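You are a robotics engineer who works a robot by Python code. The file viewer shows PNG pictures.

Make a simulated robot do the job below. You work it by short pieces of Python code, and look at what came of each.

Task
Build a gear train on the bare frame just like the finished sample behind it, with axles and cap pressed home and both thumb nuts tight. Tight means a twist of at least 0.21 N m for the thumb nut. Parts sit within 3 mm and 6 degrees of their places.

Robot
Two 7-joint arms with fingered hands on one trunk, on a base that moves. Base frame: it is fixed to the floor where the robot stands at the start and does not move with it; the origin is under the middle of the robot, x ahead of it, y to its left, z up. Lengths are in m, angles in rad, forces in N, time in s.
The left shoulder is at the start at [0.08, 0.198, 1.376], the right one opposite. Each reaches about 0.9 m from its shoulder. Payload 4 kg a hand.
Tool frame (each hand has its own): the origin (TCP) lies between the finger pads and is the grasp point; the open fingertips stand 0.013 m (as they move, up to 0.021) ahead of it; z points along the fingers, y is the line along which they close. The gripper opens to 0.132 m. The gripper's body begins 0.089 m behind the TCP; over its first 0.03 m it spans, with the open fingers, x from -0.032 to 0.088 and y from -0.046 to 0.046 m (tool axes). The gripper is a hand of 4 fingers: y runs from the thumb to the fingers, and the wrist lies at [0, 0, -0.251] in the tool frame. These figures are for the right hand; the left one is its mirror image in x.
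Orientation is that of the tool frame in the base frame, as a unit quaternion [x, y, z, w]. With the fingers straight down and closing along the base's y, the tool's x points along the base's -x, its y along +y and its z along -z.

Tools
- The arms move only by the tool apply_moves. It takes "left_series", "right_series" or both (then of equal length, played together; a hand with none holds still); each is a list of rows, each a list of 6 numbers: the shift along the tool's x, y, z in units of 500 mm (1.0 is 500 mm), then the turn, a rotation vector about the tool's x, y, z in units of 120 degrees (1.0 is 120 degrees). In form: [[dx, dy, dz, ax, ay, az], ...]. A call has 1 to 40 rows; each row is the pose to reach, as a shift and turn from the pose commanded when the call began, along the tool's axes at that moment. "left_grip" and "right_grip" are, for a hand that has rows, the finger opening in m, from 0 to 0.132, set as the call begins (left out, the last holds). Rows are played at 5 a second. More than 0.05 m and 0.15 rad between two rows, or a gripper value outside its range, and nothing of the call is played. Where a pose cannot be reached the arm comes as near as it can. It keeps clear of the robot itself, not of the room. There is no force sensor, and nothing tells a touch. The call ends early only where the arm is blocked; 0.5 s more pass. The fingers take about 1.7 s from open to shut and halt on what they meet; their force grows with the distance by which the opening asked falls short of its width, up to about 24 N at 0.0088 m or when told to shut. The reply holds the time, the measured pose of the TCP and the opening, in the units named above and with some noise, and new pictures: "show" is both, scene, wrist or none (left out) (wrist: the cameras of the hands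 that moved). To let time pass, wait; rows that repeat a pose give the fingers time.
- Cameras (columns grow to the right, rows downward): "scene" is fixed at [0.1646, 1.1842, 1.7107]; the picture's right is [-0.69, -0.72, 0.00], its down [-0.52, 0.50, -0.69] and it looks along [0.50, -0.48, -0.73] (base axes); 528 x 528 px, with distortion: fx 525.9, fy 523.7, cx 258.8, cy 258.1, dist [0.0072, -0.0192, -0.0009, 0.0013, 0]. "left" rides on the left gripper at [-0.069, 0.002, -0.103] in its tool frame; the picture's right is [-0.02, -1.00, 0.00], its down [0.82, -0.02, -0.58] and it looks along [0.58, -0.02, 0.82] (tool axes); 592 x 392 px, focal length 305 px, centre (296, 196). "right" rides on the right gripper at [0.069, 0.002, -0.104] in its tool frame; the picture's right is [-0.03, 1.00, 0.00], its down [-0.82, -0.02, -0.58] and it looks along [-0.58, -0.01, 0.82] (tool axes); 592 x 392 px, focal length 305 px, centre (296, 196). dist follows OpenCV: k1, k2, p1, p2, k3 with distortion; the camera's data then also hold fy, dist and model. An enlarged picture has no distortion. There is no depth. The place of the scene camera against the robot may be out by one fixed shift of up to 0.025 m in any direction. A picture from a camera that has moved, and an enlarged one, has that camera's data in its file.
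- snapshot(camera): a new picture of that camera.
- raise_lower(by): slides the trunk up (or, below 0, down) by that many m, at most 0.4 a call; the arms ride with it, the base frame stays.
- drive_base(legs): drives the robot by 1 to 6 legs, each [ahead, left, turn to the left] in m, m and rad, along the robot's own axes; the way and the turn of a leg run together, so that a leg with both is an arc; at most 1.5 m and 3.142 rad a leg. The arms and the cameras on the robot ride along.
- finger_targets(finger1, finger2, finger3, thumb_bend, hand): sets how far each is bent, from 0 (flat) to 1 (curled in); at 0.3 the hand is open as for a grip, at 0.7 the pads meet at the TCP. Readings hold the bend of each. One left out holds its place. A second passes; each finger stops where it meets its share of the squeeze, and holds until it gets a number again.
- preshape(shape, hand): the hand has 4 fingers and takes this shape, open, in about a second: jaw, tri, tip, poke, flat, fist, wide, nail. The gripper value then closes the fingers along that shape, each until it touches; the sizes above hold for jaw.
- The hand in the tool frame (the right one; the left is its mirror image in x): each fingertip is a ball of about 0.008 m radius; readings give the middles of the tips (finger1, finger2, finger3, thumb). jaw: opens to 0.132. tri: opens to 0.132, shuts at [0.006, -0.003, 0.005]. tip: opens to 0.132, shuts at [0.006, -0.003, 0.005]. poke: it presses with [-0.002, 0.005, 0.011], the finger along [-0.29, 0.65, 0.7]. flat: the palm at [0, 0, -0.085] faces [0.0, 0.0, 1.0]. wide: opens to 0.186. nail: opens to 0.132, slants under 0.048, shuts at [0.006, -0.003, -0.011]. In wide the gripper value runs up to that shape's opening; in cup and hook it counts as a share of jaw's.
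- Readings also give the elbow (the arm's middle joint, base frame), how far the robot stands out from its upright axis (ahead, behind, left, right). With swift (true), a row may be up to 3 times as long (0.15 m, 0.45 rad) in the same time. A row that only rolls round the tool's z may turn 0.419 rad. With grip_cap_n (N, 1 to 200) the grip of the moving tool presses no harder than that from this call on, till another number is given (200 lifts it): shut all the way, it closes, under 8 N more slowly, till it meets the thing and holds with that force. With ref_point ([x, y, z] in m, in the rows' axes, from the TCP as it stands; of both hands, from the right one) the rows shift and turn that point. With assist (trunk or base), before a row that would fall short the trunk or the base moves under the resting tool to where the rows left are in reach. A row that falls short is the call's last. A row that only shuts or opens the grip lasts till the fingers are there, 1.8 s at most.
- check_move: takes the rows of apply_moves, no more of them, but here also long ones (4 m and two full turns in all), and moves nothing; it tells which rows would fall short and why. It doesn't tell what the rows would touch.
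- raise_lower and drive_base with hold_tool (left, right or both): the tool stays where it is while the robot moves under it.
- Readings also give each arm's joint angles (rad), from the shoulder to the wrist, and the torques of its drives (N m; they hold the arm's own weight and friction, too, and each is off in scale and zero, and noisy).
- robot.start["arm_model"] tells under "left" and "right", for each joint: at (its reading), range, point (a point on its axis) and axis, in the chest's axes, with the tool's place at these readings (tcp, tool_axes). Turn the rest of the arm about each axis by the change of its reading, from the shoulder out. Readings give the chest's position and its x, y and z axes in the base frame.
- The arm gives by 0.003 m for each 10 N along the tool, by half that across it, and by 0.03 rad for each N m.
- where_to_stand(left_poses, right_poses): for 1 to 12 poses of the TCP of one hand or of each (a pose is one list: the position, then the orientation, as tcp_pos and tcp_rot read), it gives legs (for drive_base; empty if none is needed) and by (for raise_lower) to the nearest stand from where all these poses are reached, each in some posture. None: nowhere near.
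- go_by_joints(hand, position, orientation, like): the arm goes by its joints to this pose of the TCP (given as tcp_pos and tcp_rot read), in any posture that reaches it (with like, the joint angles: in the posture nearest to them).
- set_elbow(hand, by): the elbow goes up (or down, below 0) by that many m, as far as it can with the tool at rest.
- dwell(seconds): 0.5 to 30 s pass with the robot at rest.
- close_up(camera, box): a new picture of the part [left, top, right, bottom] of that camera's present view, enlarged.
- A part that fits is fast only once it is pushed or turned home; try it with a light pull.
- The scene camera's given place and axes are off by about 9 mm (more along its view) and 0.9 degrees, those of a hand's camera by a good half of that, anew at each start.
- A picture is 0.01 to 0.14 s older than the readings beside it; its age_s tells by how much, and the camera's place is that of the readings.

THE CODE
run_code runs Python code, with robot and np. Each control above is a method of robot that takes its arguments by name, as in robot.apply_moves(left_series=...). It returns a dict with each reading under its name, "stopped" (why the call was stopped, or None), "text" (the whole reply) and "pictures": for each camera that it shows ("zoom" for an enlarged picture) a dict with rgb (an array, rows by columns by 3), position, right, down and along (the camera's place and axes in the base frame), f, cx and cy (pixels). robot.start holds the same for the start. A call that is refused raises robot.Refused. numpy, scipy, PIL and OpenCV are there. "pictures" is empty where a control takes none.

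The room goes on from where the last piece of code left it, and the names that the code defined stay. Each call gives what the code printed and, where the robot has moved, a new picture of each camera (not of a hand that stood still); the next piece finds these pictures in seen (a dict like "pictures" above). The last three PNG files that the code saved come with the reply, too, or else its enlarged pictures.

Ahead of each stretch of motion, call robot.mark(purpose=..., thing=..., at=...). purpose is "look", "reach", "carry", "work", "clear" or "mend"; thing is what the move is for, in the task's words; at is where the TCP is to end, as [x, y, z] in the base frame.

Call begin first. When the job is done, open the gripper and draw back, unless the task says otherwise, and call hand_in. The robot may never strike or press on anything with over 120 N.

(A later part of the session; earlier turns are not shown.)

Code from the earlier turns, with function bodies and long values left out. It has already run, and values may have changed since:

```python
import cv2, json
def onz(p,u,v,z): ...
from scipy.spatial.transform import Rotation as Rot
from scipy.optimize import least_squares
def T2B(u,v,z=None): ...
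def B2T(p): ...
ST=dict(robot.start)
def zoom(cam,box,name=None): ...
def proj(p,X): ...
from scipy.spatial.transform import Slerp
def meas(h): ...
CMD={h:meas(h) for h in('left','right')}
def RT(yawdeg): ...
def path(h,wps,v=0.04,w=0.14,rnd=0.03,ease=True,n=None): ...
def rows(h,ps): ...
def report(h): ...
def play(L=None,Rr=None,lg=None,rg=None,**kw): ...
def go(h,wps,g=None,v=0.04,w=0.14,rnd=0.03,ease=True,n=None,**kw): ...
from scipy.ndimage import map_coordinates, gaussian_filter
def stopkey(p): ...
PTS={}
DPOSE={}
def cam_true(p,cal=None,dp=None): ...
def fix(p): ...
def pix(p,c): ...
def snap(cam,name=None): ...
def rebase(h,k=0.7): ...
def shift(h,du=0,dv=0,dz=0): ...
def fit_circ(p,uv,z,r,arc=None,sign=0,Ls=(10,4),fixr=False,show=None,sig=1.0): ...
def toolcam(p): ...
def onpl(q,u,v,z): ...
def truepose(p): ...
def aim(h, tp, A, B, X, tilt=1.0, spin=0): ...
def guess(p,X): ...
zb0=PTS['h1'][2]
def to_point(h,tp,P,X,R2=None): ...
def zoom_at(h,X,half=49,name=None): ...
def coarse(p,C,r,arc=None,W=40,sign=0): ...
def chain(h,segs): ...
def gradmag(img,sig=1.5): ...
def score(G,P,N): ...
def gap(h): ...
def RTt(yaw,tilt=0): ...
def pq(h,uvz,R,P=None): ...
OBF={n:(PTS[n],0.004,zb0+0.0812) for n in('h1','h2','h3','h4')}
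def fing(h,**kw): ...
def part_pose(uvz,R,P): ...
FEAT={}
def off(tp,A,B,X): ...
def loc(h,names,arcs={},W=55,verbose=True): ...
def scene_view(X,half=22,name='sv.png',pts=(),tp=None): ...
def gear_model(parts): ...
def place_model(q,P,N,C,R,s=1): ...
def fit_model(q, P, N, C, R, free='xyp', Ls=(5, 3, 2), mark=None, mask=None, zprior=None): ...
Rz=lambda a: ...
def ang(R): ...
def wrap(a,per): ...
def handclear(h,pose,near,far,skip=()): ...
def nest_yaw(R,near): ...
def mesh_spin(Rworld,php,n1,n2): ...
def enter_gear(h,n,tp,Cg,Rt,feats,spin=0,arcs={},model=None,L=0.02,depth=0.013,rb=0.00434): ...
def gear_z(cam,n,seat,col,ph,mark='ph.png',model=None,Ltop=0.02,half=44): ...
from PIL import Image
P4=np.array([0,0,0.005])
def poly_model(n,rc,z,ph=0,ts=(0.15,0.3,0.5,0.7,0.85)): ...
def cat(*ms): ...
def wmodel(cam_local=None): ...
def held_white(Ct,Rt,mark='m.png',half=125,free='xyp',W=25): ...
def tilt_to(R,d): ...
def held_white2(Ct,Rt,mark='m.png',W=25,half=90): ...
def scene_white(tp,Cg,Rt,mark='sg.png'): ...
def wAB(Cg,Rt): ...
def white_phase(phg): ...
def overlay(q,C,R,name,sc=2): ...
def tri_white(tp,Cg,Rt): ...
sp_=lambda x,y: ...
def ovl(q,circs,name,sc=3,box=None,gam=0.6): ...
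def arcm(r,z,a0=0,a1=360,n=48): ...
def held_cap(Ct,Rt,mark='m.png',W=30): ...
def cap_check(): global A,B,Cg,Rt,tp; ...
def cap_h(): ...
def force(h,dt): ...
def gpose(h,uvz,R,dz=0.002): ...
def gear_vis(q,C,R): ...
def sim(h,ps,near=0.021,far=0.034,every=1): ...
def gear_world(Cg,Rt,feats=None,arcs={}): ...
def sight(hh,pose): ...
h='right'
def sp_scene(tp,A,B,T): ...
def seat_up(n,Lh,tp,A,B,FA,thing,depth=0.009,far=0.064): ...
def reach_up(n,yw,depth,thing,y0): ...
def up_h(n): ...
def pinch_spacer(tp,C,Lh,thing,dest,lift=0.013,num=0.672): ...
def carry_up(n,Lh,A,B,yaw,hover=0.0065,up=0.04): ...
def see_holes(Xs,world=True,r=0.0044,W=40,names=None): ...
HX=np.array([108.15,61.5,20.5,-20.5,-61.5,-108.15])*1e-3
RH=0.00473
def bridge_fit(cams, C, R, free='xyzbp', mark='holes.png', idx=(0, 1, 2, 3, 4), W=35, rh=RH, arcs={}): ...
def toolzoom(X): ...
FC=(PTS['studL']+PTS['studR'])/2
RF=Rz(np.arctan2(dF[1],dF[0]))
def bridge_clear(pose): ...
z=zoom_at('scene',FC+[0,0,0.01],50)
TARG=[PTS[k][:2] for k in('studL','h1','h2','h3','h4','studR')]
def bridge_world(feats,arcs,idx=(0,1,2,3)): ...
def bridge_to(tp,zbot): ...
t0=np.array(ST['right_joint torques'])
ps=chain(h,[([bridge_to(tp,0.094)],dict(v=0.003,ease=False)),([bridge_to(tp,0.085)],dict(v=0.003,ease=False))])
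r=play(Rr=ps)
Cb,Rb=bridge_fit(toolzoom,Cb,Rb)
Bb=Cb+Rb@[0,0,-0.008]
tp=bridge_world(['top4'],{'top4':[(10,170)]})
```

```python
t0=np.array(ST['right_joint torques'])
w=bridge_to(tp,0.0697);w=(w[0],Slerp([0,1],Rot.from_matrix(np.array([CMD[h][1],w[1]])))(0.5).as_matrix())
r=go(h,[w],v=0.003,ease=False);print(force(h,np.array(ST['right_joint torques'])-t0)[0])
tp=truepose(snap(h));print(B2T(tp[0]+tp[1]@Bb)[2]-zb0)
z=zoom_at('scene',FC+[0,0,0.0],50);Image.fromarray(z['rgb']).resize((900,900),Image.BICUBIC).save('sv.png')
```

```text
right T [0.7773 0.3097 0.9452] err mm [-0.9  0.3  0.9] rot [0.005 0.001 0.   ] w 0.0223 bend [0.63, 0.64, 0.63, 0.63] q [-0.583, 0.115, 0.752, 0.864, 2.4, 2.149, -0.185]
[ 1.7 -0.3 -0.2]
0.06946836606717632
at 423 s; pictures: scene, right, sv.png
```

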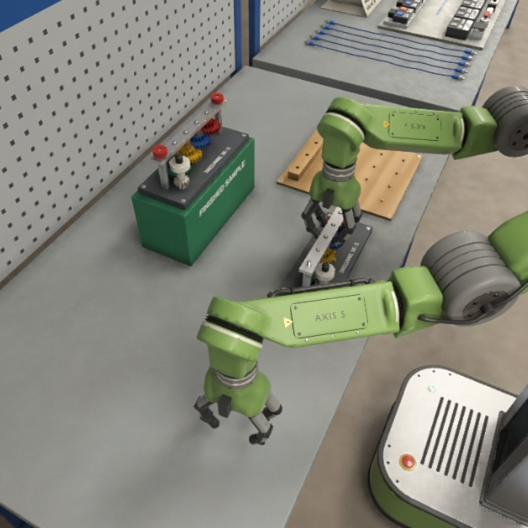

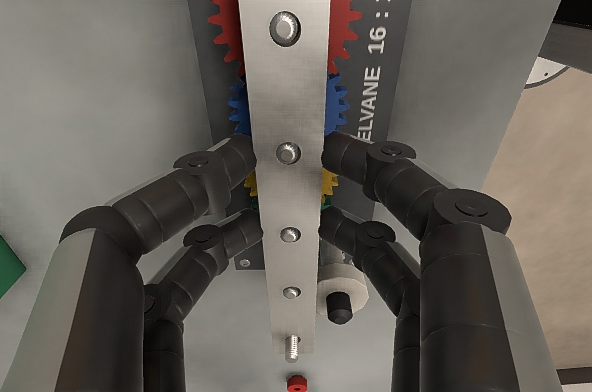

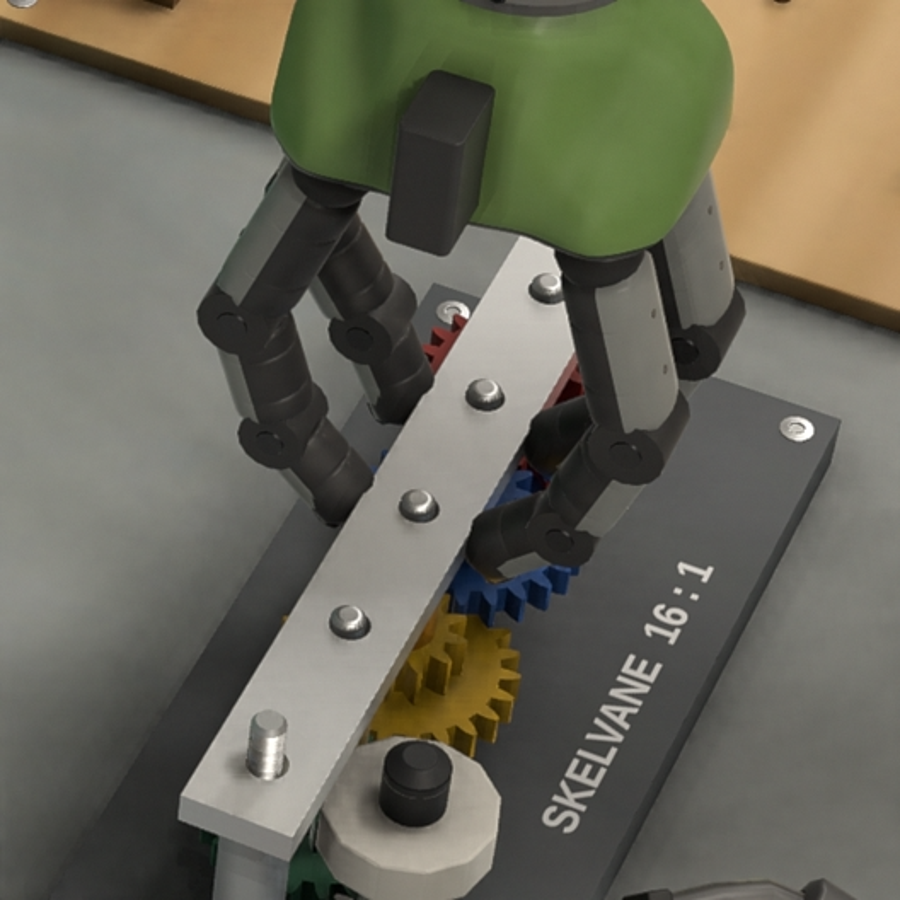

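```python
robot.mark(purpose='clear',thing='bridge',at=pq(h,(0.76,-0.05,1.0),RT(90),P4)[0].tolist())
fing(h,finger1=0.58,finger2=0.58,finger3=0.58,thumb_bend=0.58)
Cb2,Rb2=Cb,Rb
ims=[]
for X in (PTS['NUT1'],PTS['NUT2'],T2B(1.10,0.42,1.105)):
    z=zoom_at('scene',X-[0,0,0.005],44);ims.append(cv2.resize(z['rgb'][184:344,184:344],(400,400),interpolation=cv2.INTER_CUBIC))
Image.fromarray((255*(np.hstack(ims)/255)**0.7).astype(np.uint8)).save('nuts.png')
z=zoom_at('right',PTS['NUT1'],25);zn1=z;Image.fromarray((255*(z['rgb']/255)**0.7).astype(np.uint8)).save('nut2.png')
print(robot.start['text'][:1500])
```

```text
right tips [[0.0179, 0.0301, 0.0053], [-0.0184, 0.03, 0.0059], [-0.0176, -0.0298, 0.0049], [0.0182, -0.0293, 0.0046]] [0.57, 0.57, 0.57, 0.56] 424.3
time: 0.0
left_tcp_pos: [0.3785, 0.5218, 1.1002]
left_tcp_rot: [0.0, 1.0, 0.001, 0.0]
left_grip_width: 0.1319
left_shape: jaw
left_bend: [0.3, 0.3, 0.3, 0.3]
left_fingertips: [[-0.0184, 0.074, 0.0049], [0.0184, 0.0744, 0.0057], [0.0186, -0.0738, 0.0048], [-0.0183, -0.0742, 0.0046]]
left_joint angles: [0.831, -0.106, 1.67, 0.49, 1.26, -2.824, 2.0]
left_joint torques: [-0.51, 11.75, 12.42, 5.68, -0.12, 0.18, -0.03]
left_elbow: [0.1816, 0.3091, 1.2437]
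right_tcp_pos: [0.5927, 0.0248, 1.1004]
right_tcp_rot: [0.0, 1.0, 0.0, 0.0]
right_grip_width: 0.1316
right_shape: jaw
right_bend: [0.3, 0.3, 0.3, 0.3]
right_fingertips: [[0.0177, 0.0735, 0.0054], [-0.0174, 0.0743, 0.0052], [-0.0169, -0.074, 0.0048], [0.0183, -0.0738, 0.0057]]
right_joint angles: [-0.407, 0.623, 0.745, 0.696, 1.843, 2.866, 0.679]
right_joint torques: [0.04, 22.0, 16.67, 5.71, 0.01, -0.03, 0.03]
right_elbow: [0.3261, -0.0901, 1.2411]
trunk travel left (down, up): [-0.785, 0.055]
robot x, y, heading: [0.0015, -0.0002, 0.004]
stands out: [0.654, 0.275, 0.606, 0.285]
chest position: [0.0031, 0.0024, 1.3747]
chest axes: [[1.0, 0.0, -0.0025], [0.0, 1.0, -0.0015], [0.0025, 0.0015, 1.0]]
at 424 s; pictures: scene, right, nuts.png, nut2.png
```

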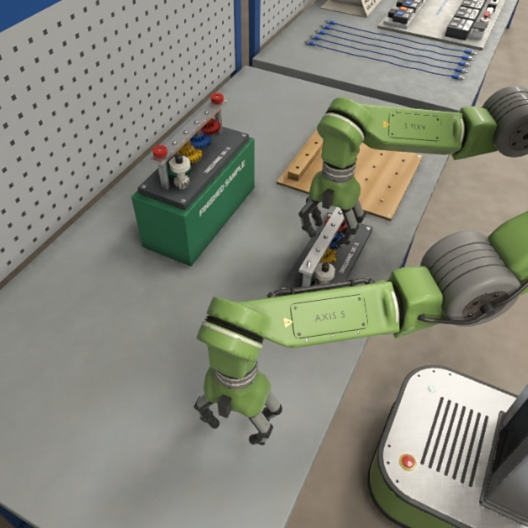

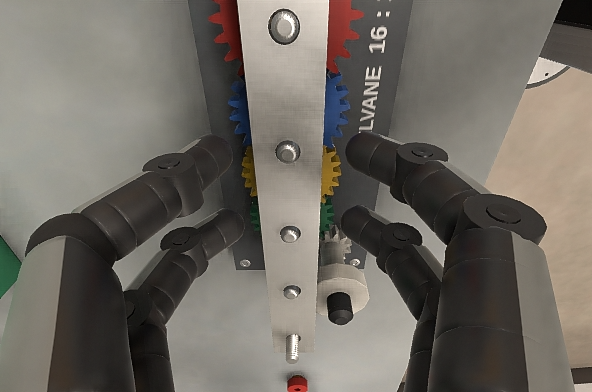

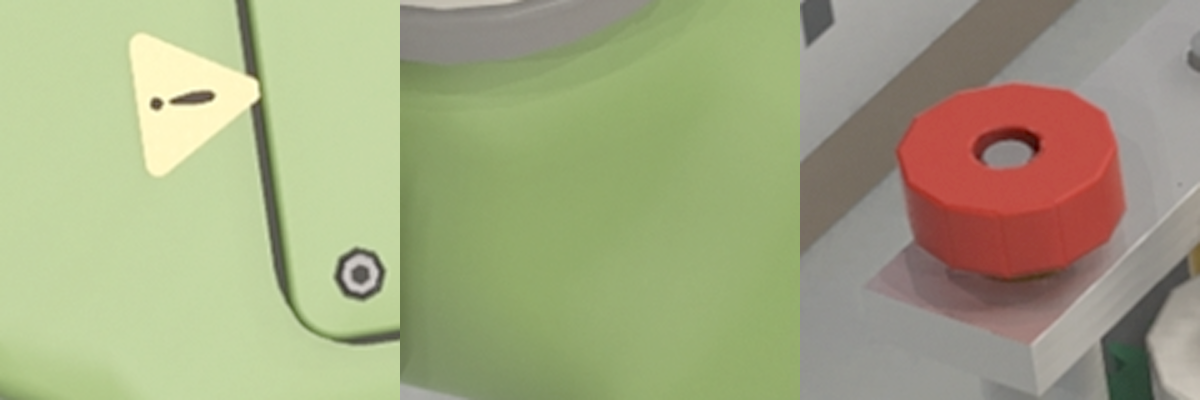

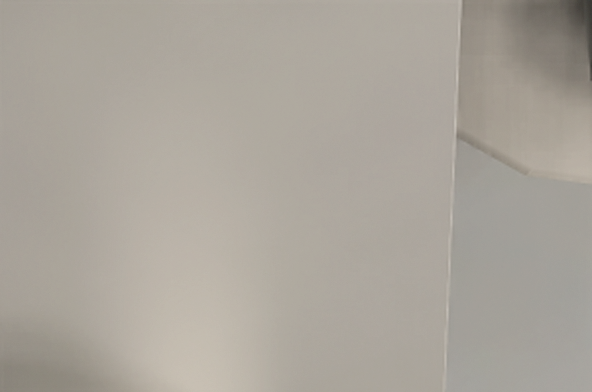

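```python
h='right'
ps=path(h,[shift(h,0,0,0.05),pq(h,(0.82,0.15,1.0),RTt(95,12),P4),pq(h,(0.85,0.0,0.975),RTt(100,25),P4)],rnd=0.03)
t=robot.check_move(right_series=rows(h,ps))['text'];print(len(ps),t[:100].split('\n')[0]);sim(h,ps,every=3)
robot.mark(purpose='clear',thing='bridge',at=ps[-1][0].tolist())
if t.startswith('every'):
    r=play(Rr=ps)
    if r['stopped']:CMD[h]=meas(h)
z=zoom_at('scene',FC+[0,0,0.0],55);Image.fromarray(z['rgb']).resize((900,900),Image.BICUBIC).save('sv.png')
def scenezoom(X): return fix(zoom_at('scene',X,44))
Cw_,Rw_=bridge_fit(scenezoom,FC,RF,free='xyp',idx=(1,2,3,4),W=6,arcs={i:(0,360) for i in range(6)}) if False else (None,None)
a=zoom_at(h,PTS['studL'],49)['rgb'];b=zoom_at(h,PTS['studR'],49)['rgb'];Image.fromarray(np.hstack([a,b])).save('side.png')
```

```text
12 every row is in reach
[0.778 0.309 0.959] 0.0 [-0.58  0.12  0.78  0.85  2.37  2.19 -0.21] 187
[0.797 0.239 0.999] 0.0 [-0.39 -0.03  0.98  0.92  2.37  2.33 -0.49] 173
[0.823 0.136 1.002] 0.0 [-0.07 -0.07  1.01  0.9   2.51  2.34 -0.82] 150
[0.843 0.032 0.985] 0.0 [ 0.22  0.12  0.9   0.7   2.65  2.34 -1.16] 169
right T [ 0.8502 -0.0029  0.9792] err mm [-0.1 -0.8 -0.3] rot [0.003 0.003 0.002] w 0.0445 bend [0.57, 0.57, 0.57, 0.57] q [0.307, 0.234, 0.808, 0.621, 2.676, 2.347, -1.271]
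at 427 s; pictures: scene, right, sv.png, side.png
```

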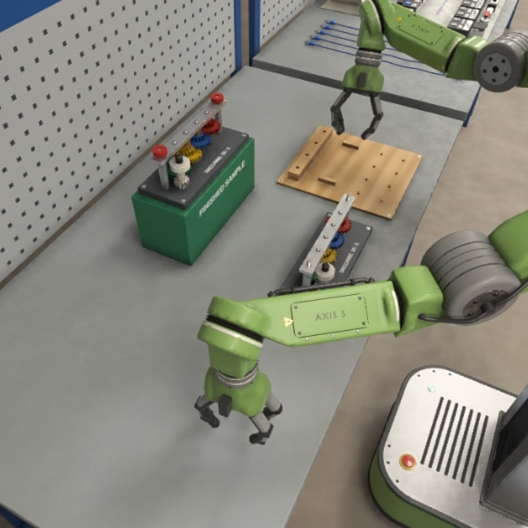

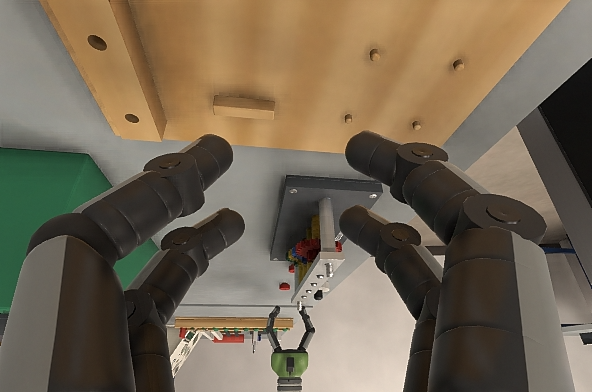

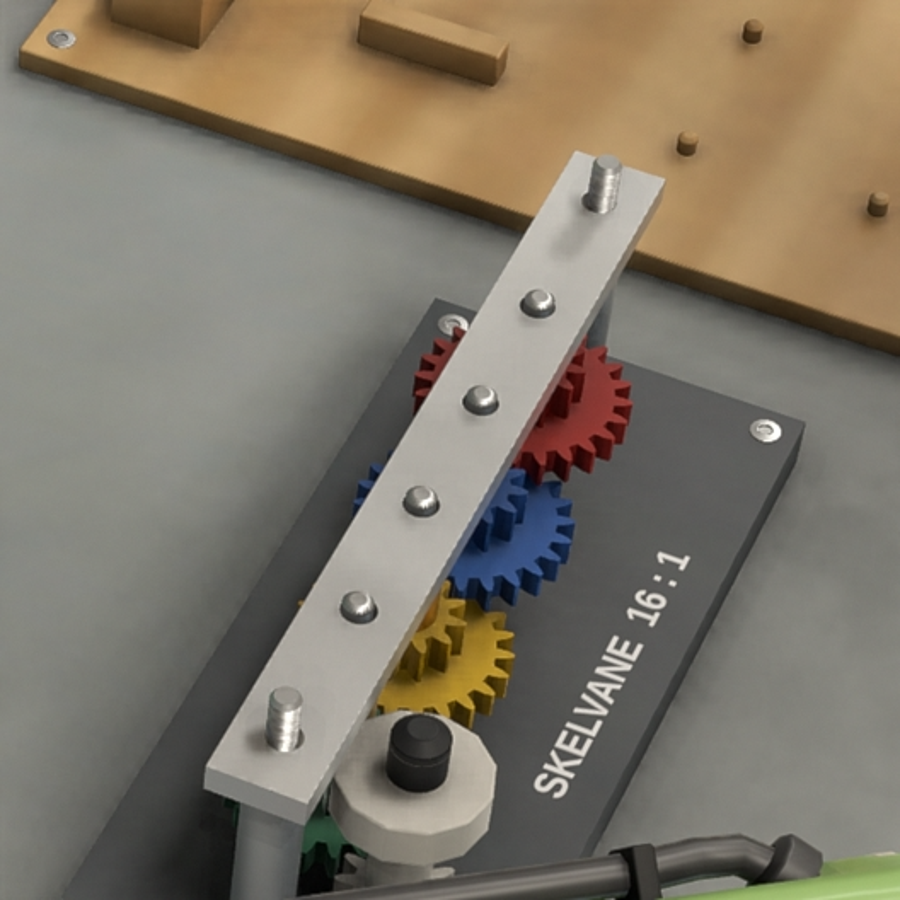

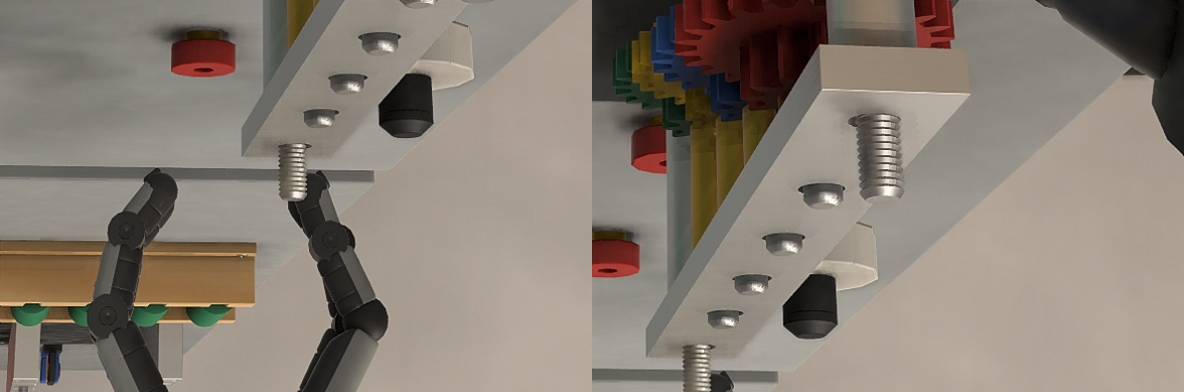

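```python
h='left';rebase(h,1.0);n2=B2T(PTS['NUT2']);sL=B2T(PTS['studL']);sR=B2T(PTS['studR'])
for nm,s_ in(('L',sL),('R',sR)):
    for y0 in (40,25,10,-5,-20):
        ps=[pq(h,(n2[0],n2[1],0.89),RT(y0)),pq(h,(0.80,0.55,0.99),RT(y0)),pq(h,(s_[0],s_[1],0.98),RT(y0))]+[pq(h,(s_[0],s_[1],0.957),RT(y)) for y in np.arange(y0,-345,-15)]
        ps=ps[:40];t=robot.check_move(left_series=rows(h,ps))['text'];print(nm,y0,t[:170].split('\n')[0])
```

```text
L 40 left hand would fall short: row 25, 26, 27, 28 (row 25: joint 3, 7 at its end (1 is at the shoulder); short by 0.002 m and 0.733 rad; another posture of the arm reaches t
L 25 left hand would fall short: row 24, 25, 26, 27 (row 24: joint 3, 7 at its end (1 is at the shoulder); short by 0.001 m and 0.733 rad; another posture of the arm reaches t
L 10 left hand would fall short: row 23, 24, 25, 26 (row 23: joint 3, 7 at its end (1 is at the shoulder); short by 0.001 m and 0.733 rad; another posture of the arm reaches t
L -5 left hand would fall short: row 22, 23, 24, 25 (row 22: joint 3, 7 at its end (1 is at the shoulder); short by 0.002 m and 0.733 rad; another posture of the arm reaches t
L -20 left hand would fall short: row 21, 22, 23, 24 (row 21: joint 3, 7 at its end (1 is at the shoulder); short by 0.002 m and 0.733 rad; another posture of the arm reaches t
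R 40 left hand would fall short: row 3, 4, 5, 25, 26, 27, 28, 29 (row 3: joint 3, 7 at its end (1 is at the shoulder); short by 0.214 m and 0.0 rad; another posture of the arm
R 25 left hand would fall short: row 3, 4, 24, 25, 26, 27, 28 (row 3: joint 3, 7 at its end (1 is at the shoulder); short by 0.089 m and 0.0 rad; another posture of the arm re
R 10 left hand would fall short: row 23, 24, 25, 26, 27 (row 23: joint 4, 7 at its end (1 is at the shoulder); short by 0.002 m and 1.152 rad; another posture of the arm reach
R -5 left hand would fall short: row 22, 23, 24, 25, 26 (row 22: joint 4, 7 at its end (1 is at the shoulder); short by 0.002 m and 1.152 rad; another posture of the arm reach
R -20 left hand would fall short: row 21, 22, 23, 24, 25 (row 21: joint 4, 7 at its end (1 is at the shoulder); short by 0.002 m and 1.152 rad; another posture of the arm reach
at 427 s; pictures: scene
```

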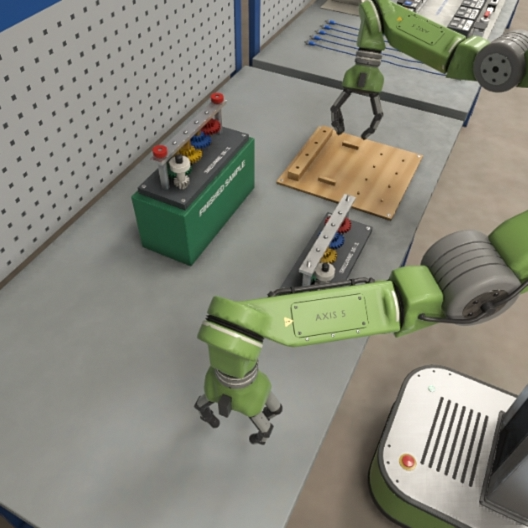

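```python
def rows(h,ps):
    p0,R0=CMD[h];out=[];prev=np.zeros(3)
    for p,R in ps:
        rv=Rot.from_matrix(R0.T@R).as_rotvec();a=np.linalg.norm(rv)
        if a>1e-6:
            u=rv/a;rv=min((u*(a+2*np.pi*k) for k in(-2,-1,0,1)),key=lambda x:np.linalg.norm(x-prev))
        prev=rv;out.append(list(map(float,np.r_[R0.T@(p-p0)/0.5,rv/np.radians(120)])))
    return out
for nm,s_ in(('L',sL),('R',sR)):
    for y0 in (55,40,25,10):
        ps=[pq(h,(n2[0],n2[1],0.89),RT(y0)),pq(h,(0.80,0.55,0.99),RT(y0)),pq(h,(s_[0],s_[1],0.98),RT(y0))]+[pq(h,(s_[0],s_[1],0.957),RT(y)) for y in np.arange(y0,-375,-15)]
        ps=ps[:40];t=robot.check_move(left_series=rows(h,ps))['text'];print(nm,y0,t[:170].split('\n')[0])
```

```text
L 55 left hand would fall short: row 3, 4, 5, 31, 32 (row 3: joint 3, 7 at its end (1 is at the shoulder); short by 0.107 m and 0.0 rad; another posture of the arm reaches the
L 40 left hand would fall short: row 30, 31 (row 30: joint 7 at its end (1 is at the shoulder); short by 0.004 m and 0.244 rad; another posture of the arm reaches the last pos
L 25 left hand would fall short: row 29, 30 (row 29: joint 7 at its end (1 is at the shoulder); short by 0.004 m and 0.244 rad; another posture of the arm reaches the last pos
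L 10 left hand would fall short: row 28, 29 (row 28: joint 7 at its end (1 is at the shoulder); short by 0.004 m and 0.244 rad; another posture of the arm reaches the last pos
R 55 left hand would fall short: row 3, 4, 5, 6, 32 (row 3: joint 3, 7 at its end (1 is at the shoulder); short by 0.322 m and 0.0 rad; another posture of the arm reaches the 
R 40 left hand would fall short: row 3, 4, 5, 31 (row 3: joint 3, 7 at its end (1 is at the shoulder); short by 0.214 m and 0.0 rad; another posture of the arm reaches the las
R 25 left hand would fall short: row 3, 4, 30 (row 3: joint 3, 7 at its end (1 is at the shoulder); short by 0.089 m and 0.0 rad; another posture of the arm reaches the last p
R 10 left hand would fall short: row 29 (row 29: joint 7 at its end (1 is at the shoulder); short by 0.004 m and 0.209 rad; another posture of the arm reaches the last pose; w
at 427 s; pictures: scene
```

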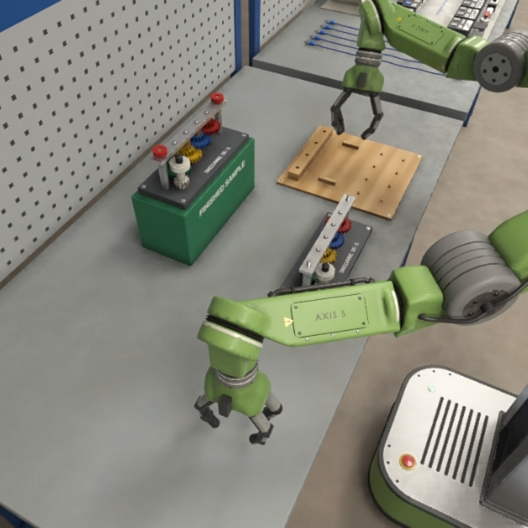

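```python
ps=path(h,[pq(h,(n2[0],n2[1],0.888),RT(20))],w=0.145)
robot.mark(purpose='reach',thing='thumb nut',at=pq(h,(n2[0],n2[1],0.8627),RT(20))[0].tolist())
r=play(L=ps)
fing(h,finger1=0.585,thumb_bend=0.585,finger2=0.41,finger3=0.41)
X=PTS['NUT2'];z=zoom_at(h,X-[0,0,0.004],half=60);q=fix(z);uv=coarse(z,X,0.0044,None,45);C=onz(q,*uv,X[2]);G=gradmag(z['rgb'],1.2)
best_=max((score(G,*place_model(q,*poly_model(12,rc,0),C,Rz(ph))),rc,ph) for rc in np.arange(0.0125,0.0150,0.0002) for ph in np.arange(0,np.pi/6,0.02));print(best_)
C,R,s,e=fit_model(q,*poly_model(12,best_[1],0),C,Rz(best_[2]),'xyps',Ls=(5,3,2),mark='m.png');print(B2T(C),np.degrees(ang(R)),s*best_[1],e)
o=fit_circ(z,proj(q,C)[0],C[2],0.0044,Ls=(5,3));print('bore',o[1],B2T(o[2]))
zr=zoom_at('right',X,49);Image.fromarray(zr['rgb']).save('side.png')
```

```text
left T [0.7551 0.6774 0.8909] err mm [ 0.8  0.1 -2.1] rot [ 0.009  0.003 -0.003] w 0.0503 bend [0.55, 0.54, 0.54, 0.55] q [0.559, -0.089, 1.016, 0.595, 0.572, -1.831, 1.929]
left tips [[-0.0176, 0.0279, 0.0053], [0.0181, 0.0562, 0.0044], [0.0179, -0.0548, 0.0048], [-0.0175, -0.0279, 0.0053]] [0.58, 0.41, 0.41, 0.58] 432.3
(np.float64(4.646300740493119), np.float64(0.014100000000000005), np.float64(0.14))
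[0.7721 0.6817 0.8662] 7.4049053389986055 0.0141632587059869 (0.27, 60, 60)
bore 0.004411434833637385 [0.772  0.6816 0.8662]
at 432 s; pictures: scene, left, m.png, side.png
```

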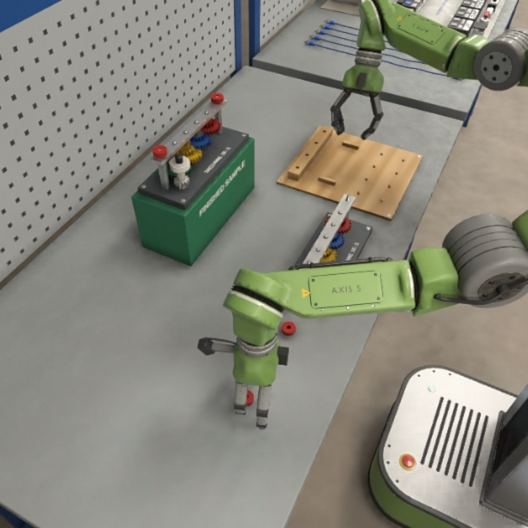

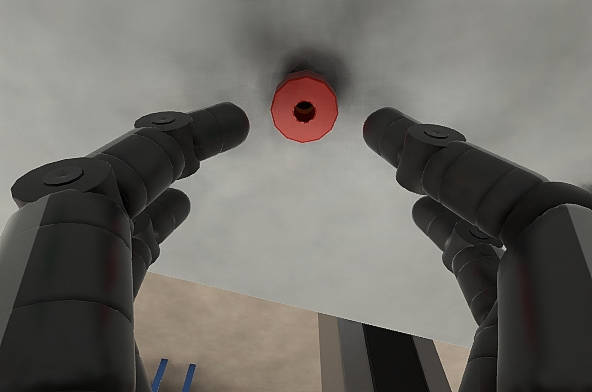

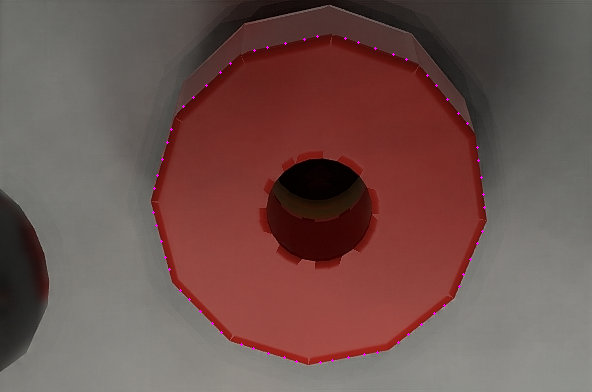

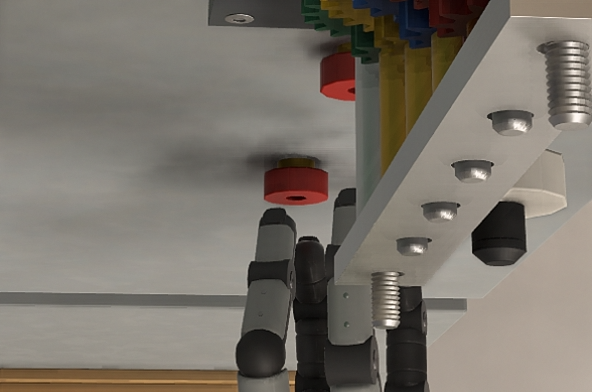

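```python
NM=cat(poly_model(12,0.01415,0),gear_model([(0.0044,0,0)]));tp=truepose(z);Cn,Rn=C,R
yN=nest_yaw(Rn,10);print(yN)
r=go(h,[to_point(h,tp,np.array([-0.018,0,0.001]),Cn,RT(yN))],v=0.009,w=0.1)
def nut_tool(Ct,Rt,free='xyzp',W=40,mark='m.png',M=None):
    M=M or NM
    q0=toolcam(snap(h));c=proj(q0,Ct+[0,0,0.003])[0];z=zoom(h,[c[0]-72,c[1]-72*392/592,c[0]+72,c[1]+72*392/592]);q=toolcam(z);G=gradmag(z['rgb'],1.2)
    uv,n=place_model(q,*M,Ct,Rt)
    _,du,dv=max((score(G,uv+[a,b],n),a,b) for a in range(-W,W+1,2) for b in range(-W,W+1,2));C=onpl(q,*(proj(q,Ct)[0]+[du,dv]),Ct[2])
    ph=max((score(G,*place_model(q,*M,C,Rt@Rz(p))),p) for p in np.arange(-0.26,0.26,0.01))[1]
    C,R,s,e=fit_model(q,*M,C,Rt@Rz(ph),free,Ls=(7,4,3,2),mark=mark)
    print('nut at',C.round(4),'tilt',np.degrees(-R[:2,2]).round(1),'flat off',np.degrees(wrap(ang(R)+np.pi/12,np.pi/6)).round(1),e);return C,R
tp=truepose(snap(h));Cg,Rt=nut_tool(tp[1].T@(Cn-tp[0]),tp[1].T@Rn)
```

```text
3.204905338998606
left T [0.7524 0.682  0.867 ] err mm [ 0.6  0.4 -2.2] rot [ 0.003 -0.003 -0.005] w 0.0411 bend [0.58, 0.41, 0.41, 0.58] q [0.576, -0.031, 0.911, 0.59, 0.553, -1.773, 1.592]
nut at [-0.0176 -0.0009  0.0015] tilt [-0.1  0.2] flat off 0.0 (0.25, 105, 120)
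at 434 s; pictures: scene, left, m.png
```

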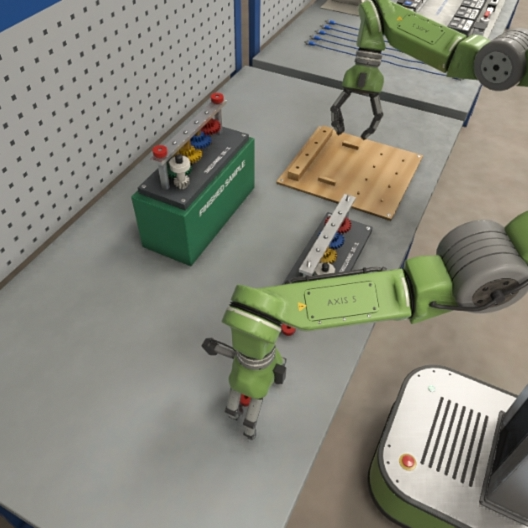

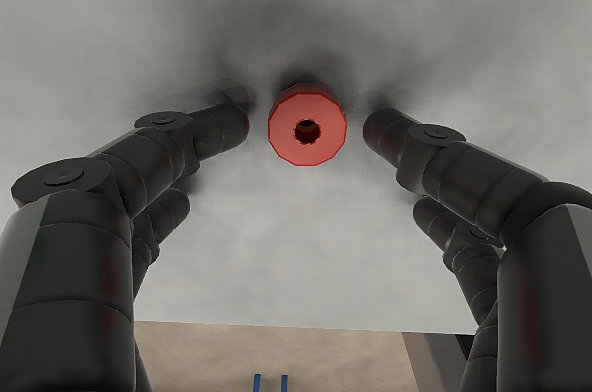

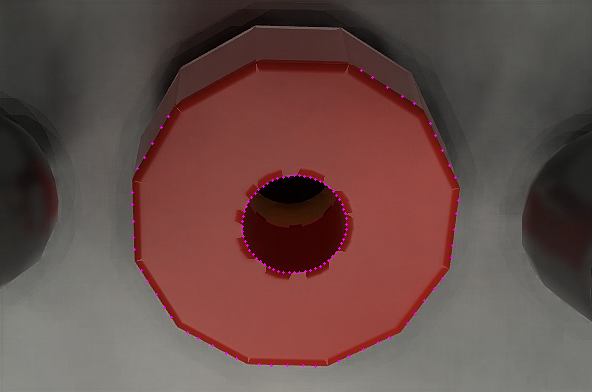

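```python
t0=np.array(ST['left_joint torques'])
fing(h,finger1=0.618,thumb_bend=0.622)
fing(h,finger1=0.64,thumb_bend=0.64);print(gap(h),force(h,np.array(ST['left_joint torques'])-t0)[0])
robot.mark(purpose='carry',thing='thumb nut',at=pq(h,(sL[0],sL[1],0.968),RT(yN))[0].tolist())
r=go(h,[shift(h,0,0,0.014)],v=0.006,ease=False);print(ST['left_fingertips'])
Cg,Rt=nut_tool(Cg,Rt,free='xyzabp')
```

```text
left tips [[-0.0177, 0.023, 0.0053], [0.0181, 0.0562, 0.0044], [0.0179, -0.0548, 0.0048], [-0.0176, -0.0212, 0.0051]] [0.61, 0.41, 0.41, 0.62] 434.5
left tips [[-0.0183, 0.0188, 0.0054], [0.0181, 0.0562, 0.0044], [0.0179, -0.0548, 0.0048], [-0.0194, -0.0198, 0.0058]] [0.63, 0.41, 0.41, 0.64] 435.6
0.0386 [ 0.7  0.  -2. ]
left T [0.7504 0.6813 0.8781] err mm [-1.4 -0.3 -5.1] rot [ 0.003 -0.003 -0.003] w 0.0224 bend [0.63, 0.41, 0.41, 0.64] q [0.574, -0.058, 0.958, 0.6, 0.572, -1.817, 1.614]
[[-0.0183, 0.0188, 0.0054], [0.0181, 0.0562, 0.0044], [0.0179, -0.0548, 0.0048], [-0.0187, -0.0179, 0.006]]
nut at [-0.0183 -0.0003  0.0008] tilt [-0.9 -0.1] flat off -3.6 (0.26, 99, 120)
at 437 s; pictures: scene, left, m.png
```

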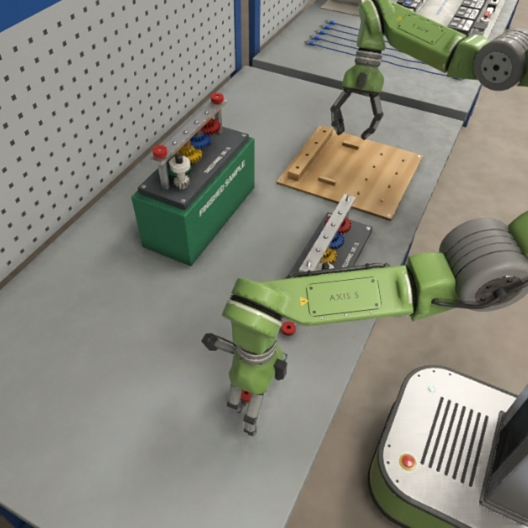

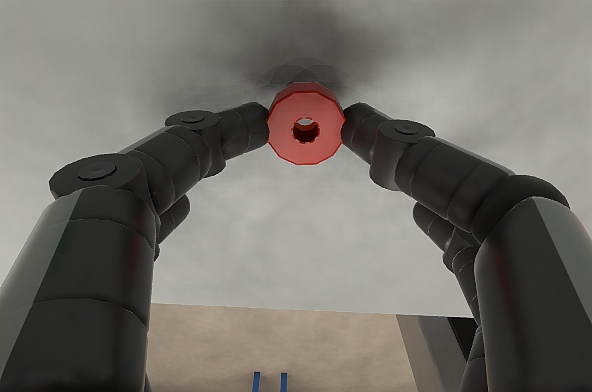

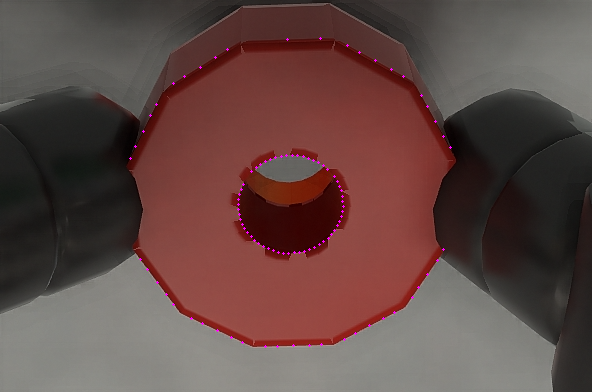

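```python
rebase(h,1.0);report(h)
LN=0.0147;Rt=tilt_to(Rt,np.array([0.004,0,-1.]));A,B=Cg,Cg-LN*Rt[:,2];R1=RT(yN)
ps=path(h,[part_pose([n2[0]+0.005,n2[1]-0.04,0.91],R1,B),part_pose([sL[0],sL[1]+0.09,0.98],R1,B),part_pose([sL[0],sL[1],0.98],R1,B),part_pose([sL[0],sL[1],0.964],R1,B)],v=0.03,rnd=0.025)
t=robot.check_move(left_series=rows(h,ps))['text'];print(len(ps),t[:100].split('\n')[0])
OBF['bridgeL']=(PTS['studL'].copy(),0.022,zb0+0.078);print(min(handclear(h,p_,0.019,0.056,skip=('studL',)) for p_ in ps))
r=play(L=ps)
if r['stopped']:CMD[h]=meas(h)
Cg,Rt=nut_tool(Cg,Rt,free='xyzp');A,B=Cg,Cg-LN*Rt[:,2]
p=snap(h);print({k:guess(p,FEAT[k][0]).round().tolist() for k in('top1','top2','top3','cap','nut1')})
zr=zoom_at('right',PTS['studL']+[0,0,0.008],49);Image.fromarray(zr['rgb'][::-1,::-1]).resize((1184,784),Image.BICUBIC).save('side.png')
scene_view(PTS['studL']+[0,0,0.008],half=30);
```

```text
left T [0.7504 0.6813 0.8781] err mm [-1.3  0.2 -0.9] rot [ 0.     0.    -0.001] w 0.0224 bend [0.63, 0.41, 0.41, 0.64] q [0.574, -0.058, 0.958, 0.6, 0.572, -1.817, 1.614]
13 every row is in reach
(np.float64(20.9), 'bridgeL')
left T [0.7585 0.4166 0.9819] err mm [-0.  -0.3  2.4] rot [ 0.002  0.002 -0.001] w 0.0224 bend [0.63, 0.41, 0.41, 0.64] q [-0.061, -0.522, 1.473, 0.799, 0.763, -2.178, 2.443]
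nut at [-0.0183 -0.0003  0.001 ] tilt [-0.2  0. ] flat off -3.7 (0.37, 101, 120)
{'top1': [407.0, 109.0], 'top2': [499.0, 115.0], 'top3': [589.0, 122.0], 'cap': [332.0, 160.0], 'nut1': [150.0, 60.0]}
at 440 s; pictures: scene, left, m.png, side.png, sv.png
```

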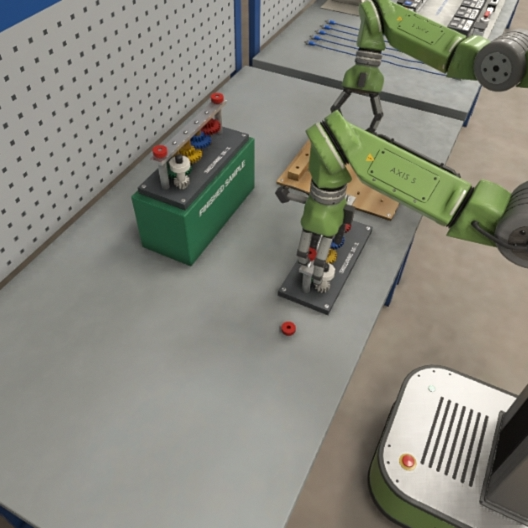

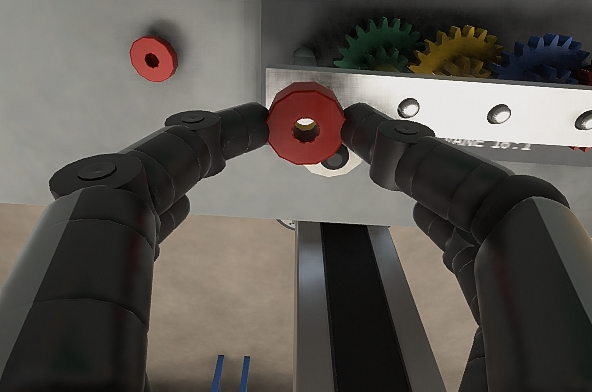

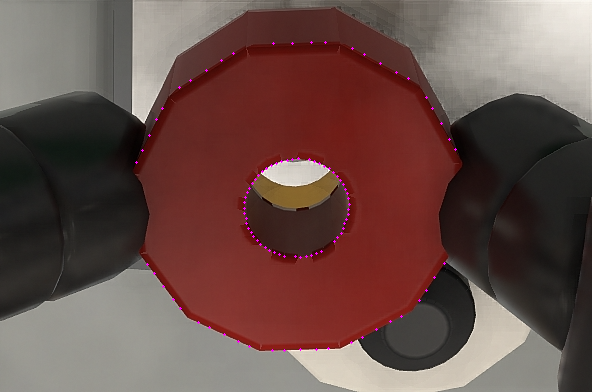

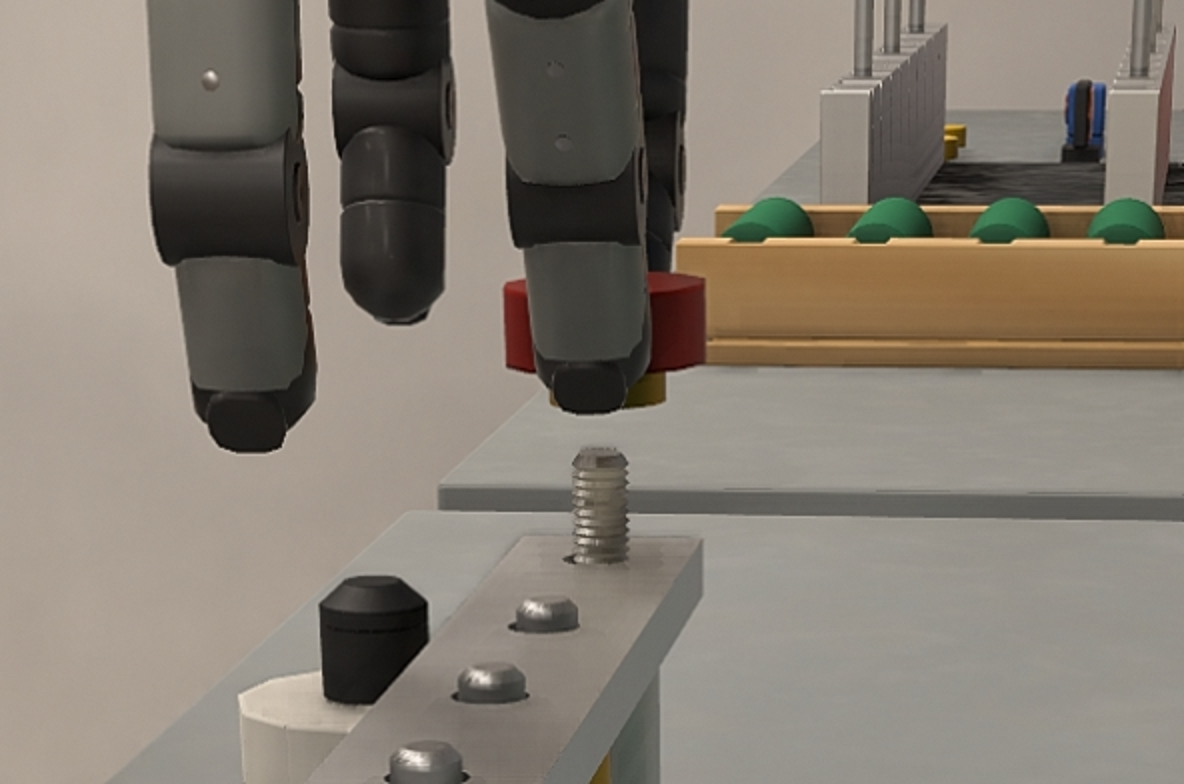

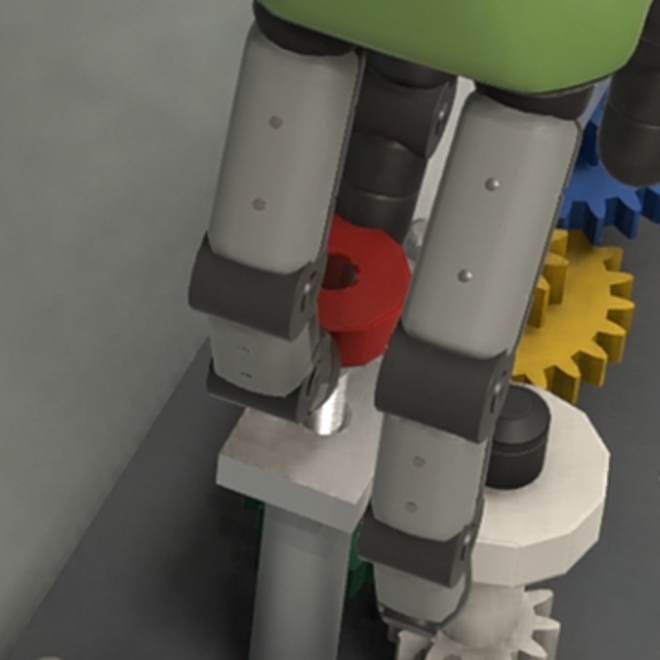

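```python
TS=PTS['studL'].copy()
FA=(['top1','top2','nut1'],{'top1':[(0,150)],'top2':[(330,120)]})
tp=loc(h,*FA,W=40);off(tp,A,B,TS)
```

```text
top1 r 3.87 res 0.053 DROPPED
top2 r 3.95 res 0.015 
nut1 r 4.38 res 0.003 
(array([-0.3,  1.2,  0.2,  0.5, -0. , -0.4]), array([-0. ,  0. , -0.1, -0. ]))
B-X [ 0.7 -0.2  5.9] A-X [ 0.7 -0.3 20.6]
at 440 s; pictures: loc.png
```

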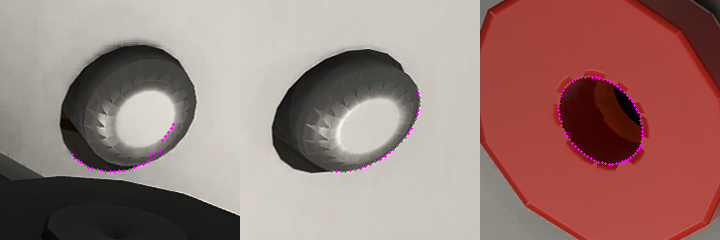

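```python
def side(X=None,name='side.png',half=49):
    X=PTS['studL']+[0,0,0.002] if X is None else X
    zr=zoom_at('right',X,half);im=zr['rgb'][::-1,::-1][60:330,150:440];Image.fromarray(im).resize((870,810),Image.BICUBIC).save(name);return zr
t0=np.array(ST['left_joint torques'])
ps=chain(h,[([aim(h,tp,A,B,TS+[0,0,0.0015],tilt=0)],dict(v=0.0025,ease=False)),([aim(h,tp,A,B,TS+[0,0,-0.0035],tilt=0)],dict(v=0.002,ease=False))])
r=play(L=ps);print(force(h,np.array(ST['left_joint torques'])-t0)[0])
Cg,Rt=nut_tool(Cg,Rt,free='xyzp');A,B=Cg,Cg-LN*Rt[:,2];tp=loc(h,*FA,W=40,verbose=False);off(tp,A,B,TS);side();
```

```text
left T [0.7582 0.4176 0.969 ] err mm [ 0.4  0.4 -1.1] rot [-0.     0.002 -0.003] w 0.0227 bend [0.63, 0.41, 0.41, 0.64] q [-0.056, -0.522, 1.445, 0.805, 0.744, -2.145, 2.417]
[ 0.7  0.9 -0. ]
nut at [-0.0186 -0.0009  0.0006] tilt [-0.2  0. ] flat off -3.3 (0.49, 89, 120)
top1 r 3.55 res 0.074 DROPPED
(array([-0.5,  0.2, -0.9,  0.2,  1.1,  2. ]), array([-0. , -0.2,  0. ,  0.2]))
B-X [-0.   0.4 -4. ] A-X [-0.1  0.4 10.7]
at 442 s; pictures: scene, left, m.png, loc.png, side.png
```

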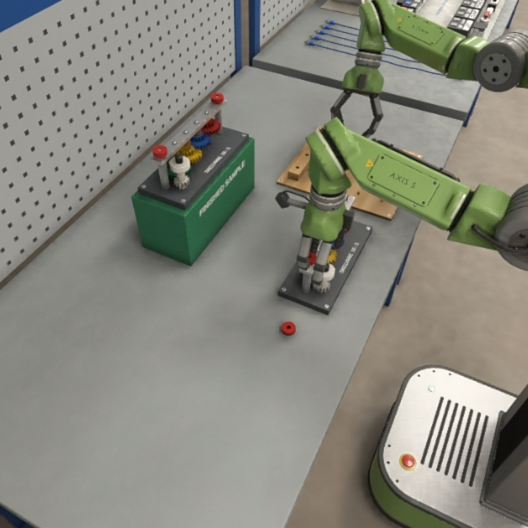

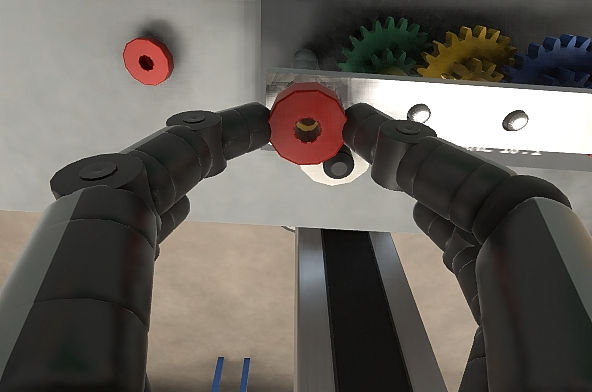

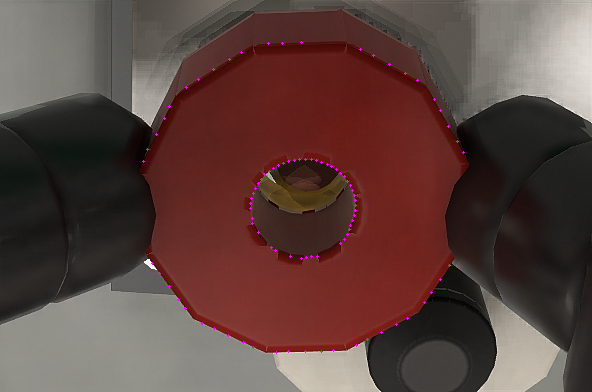

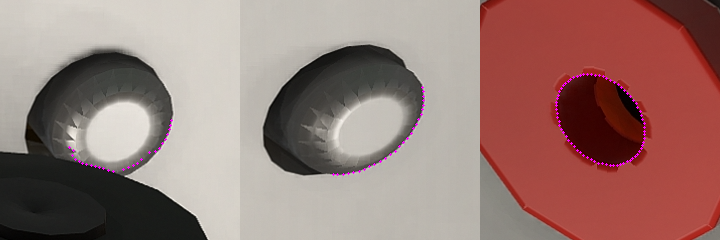

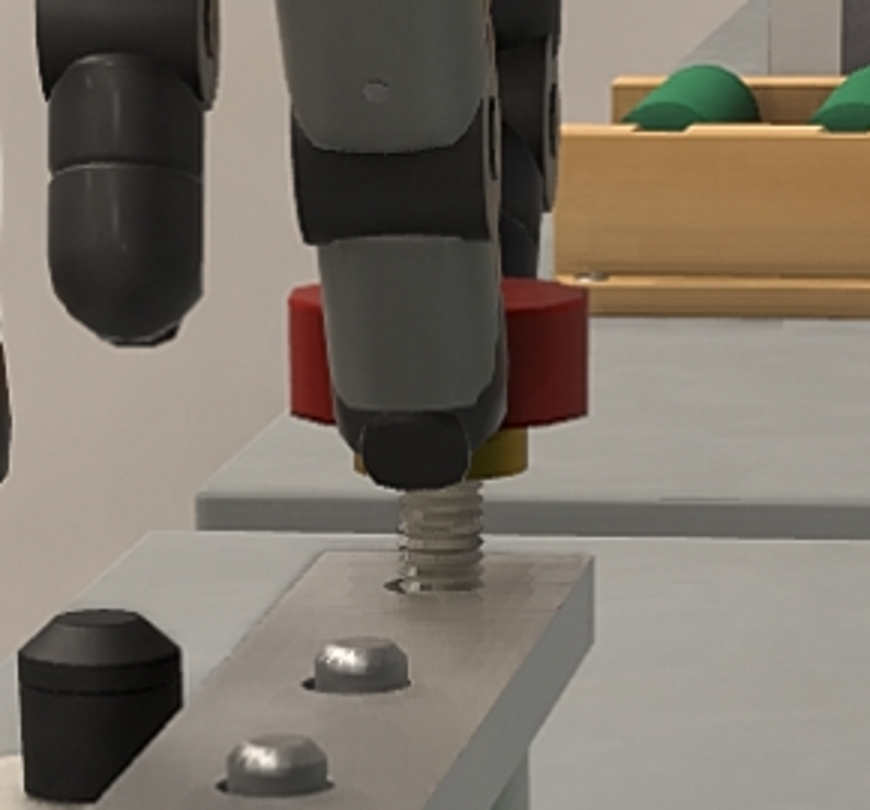

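```python
def nut_gap(X,name='side.png'):
    # top edge of the nut as the right hand's camera sees it -> height over the base
    zr=side(X+[0,0,0.0],name);q=fix(zr);im=gaussian_filter(zr['rgb'].astype(float),(0.7,0.7,0));red=(im[...,0]>1.6*im[...,1])&(im[...,0]>1.6*im[...,2])&(im[...,0]>50)
    c=proj(q,X)[0];lab,n=__import__('scipy.ndimage',fromlist=['label']).label(red);out=[]
    w=q['f']*0.0141/np.dot(X-q['position'],q['along'])
    for sgn in(-1,1):
        xs=np.arange(int(c[0]+sgn*w*0.75-2),int(c[0]+sgn*w*0.75+3));y0=int(c[1]-w*1.5);ys=np.where(red[max(y0,0):int(c[1]+w*1.6),xs].mean(1)>0.5)[0]+max(y0,0)
        if len(ys):out.append((int(ys.min()),int(ys.max())))
    print('side rows',out,'stud top at',c.round(1),'px/mm',round(w/14.1,2));return out
nut_gap(TS)
t0=np.array(ST['left_joint torques'])
r=go(h,[shift(h,0,-0.0002,-0.0045)],v=0.0015,ease=False);print(force(h,np.array(ST['left_joint torques'])-t0)[0])
Cg,Rt=nut_tool(Cg,Rt,free='xyzp');A,B=Cg,Cg-LN*Rt[:,2];nut_gap(TS);
```

```text
side rows [(199, 245), (199, 236)] stud top at [295.8 196. ] px/mm 3.64
left T [0.758  0.4179 0.9655] err mm [ 0.2  0.9 -0.1] rot [ 0.002  0.002 -0.003] w 0.0231 bend [0.64, 0.41, 0.41, 0.63] q [-0.056, -0.517, 1.433, 0.803, 0.735, -2.131, 2.41]
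[ 1.2 -0.2 -1.3]
nut at [-0.0182 -0.0024  0.0019] tilt [-0.2  0. ] flat off -3.5 (0.31, 93, 120)
side rows [(178, 224), (177, 197)] stud top at [295.7 196.2] px/mm 3.64
at 443 s; pictures: scene, left, m.png, side.png
```

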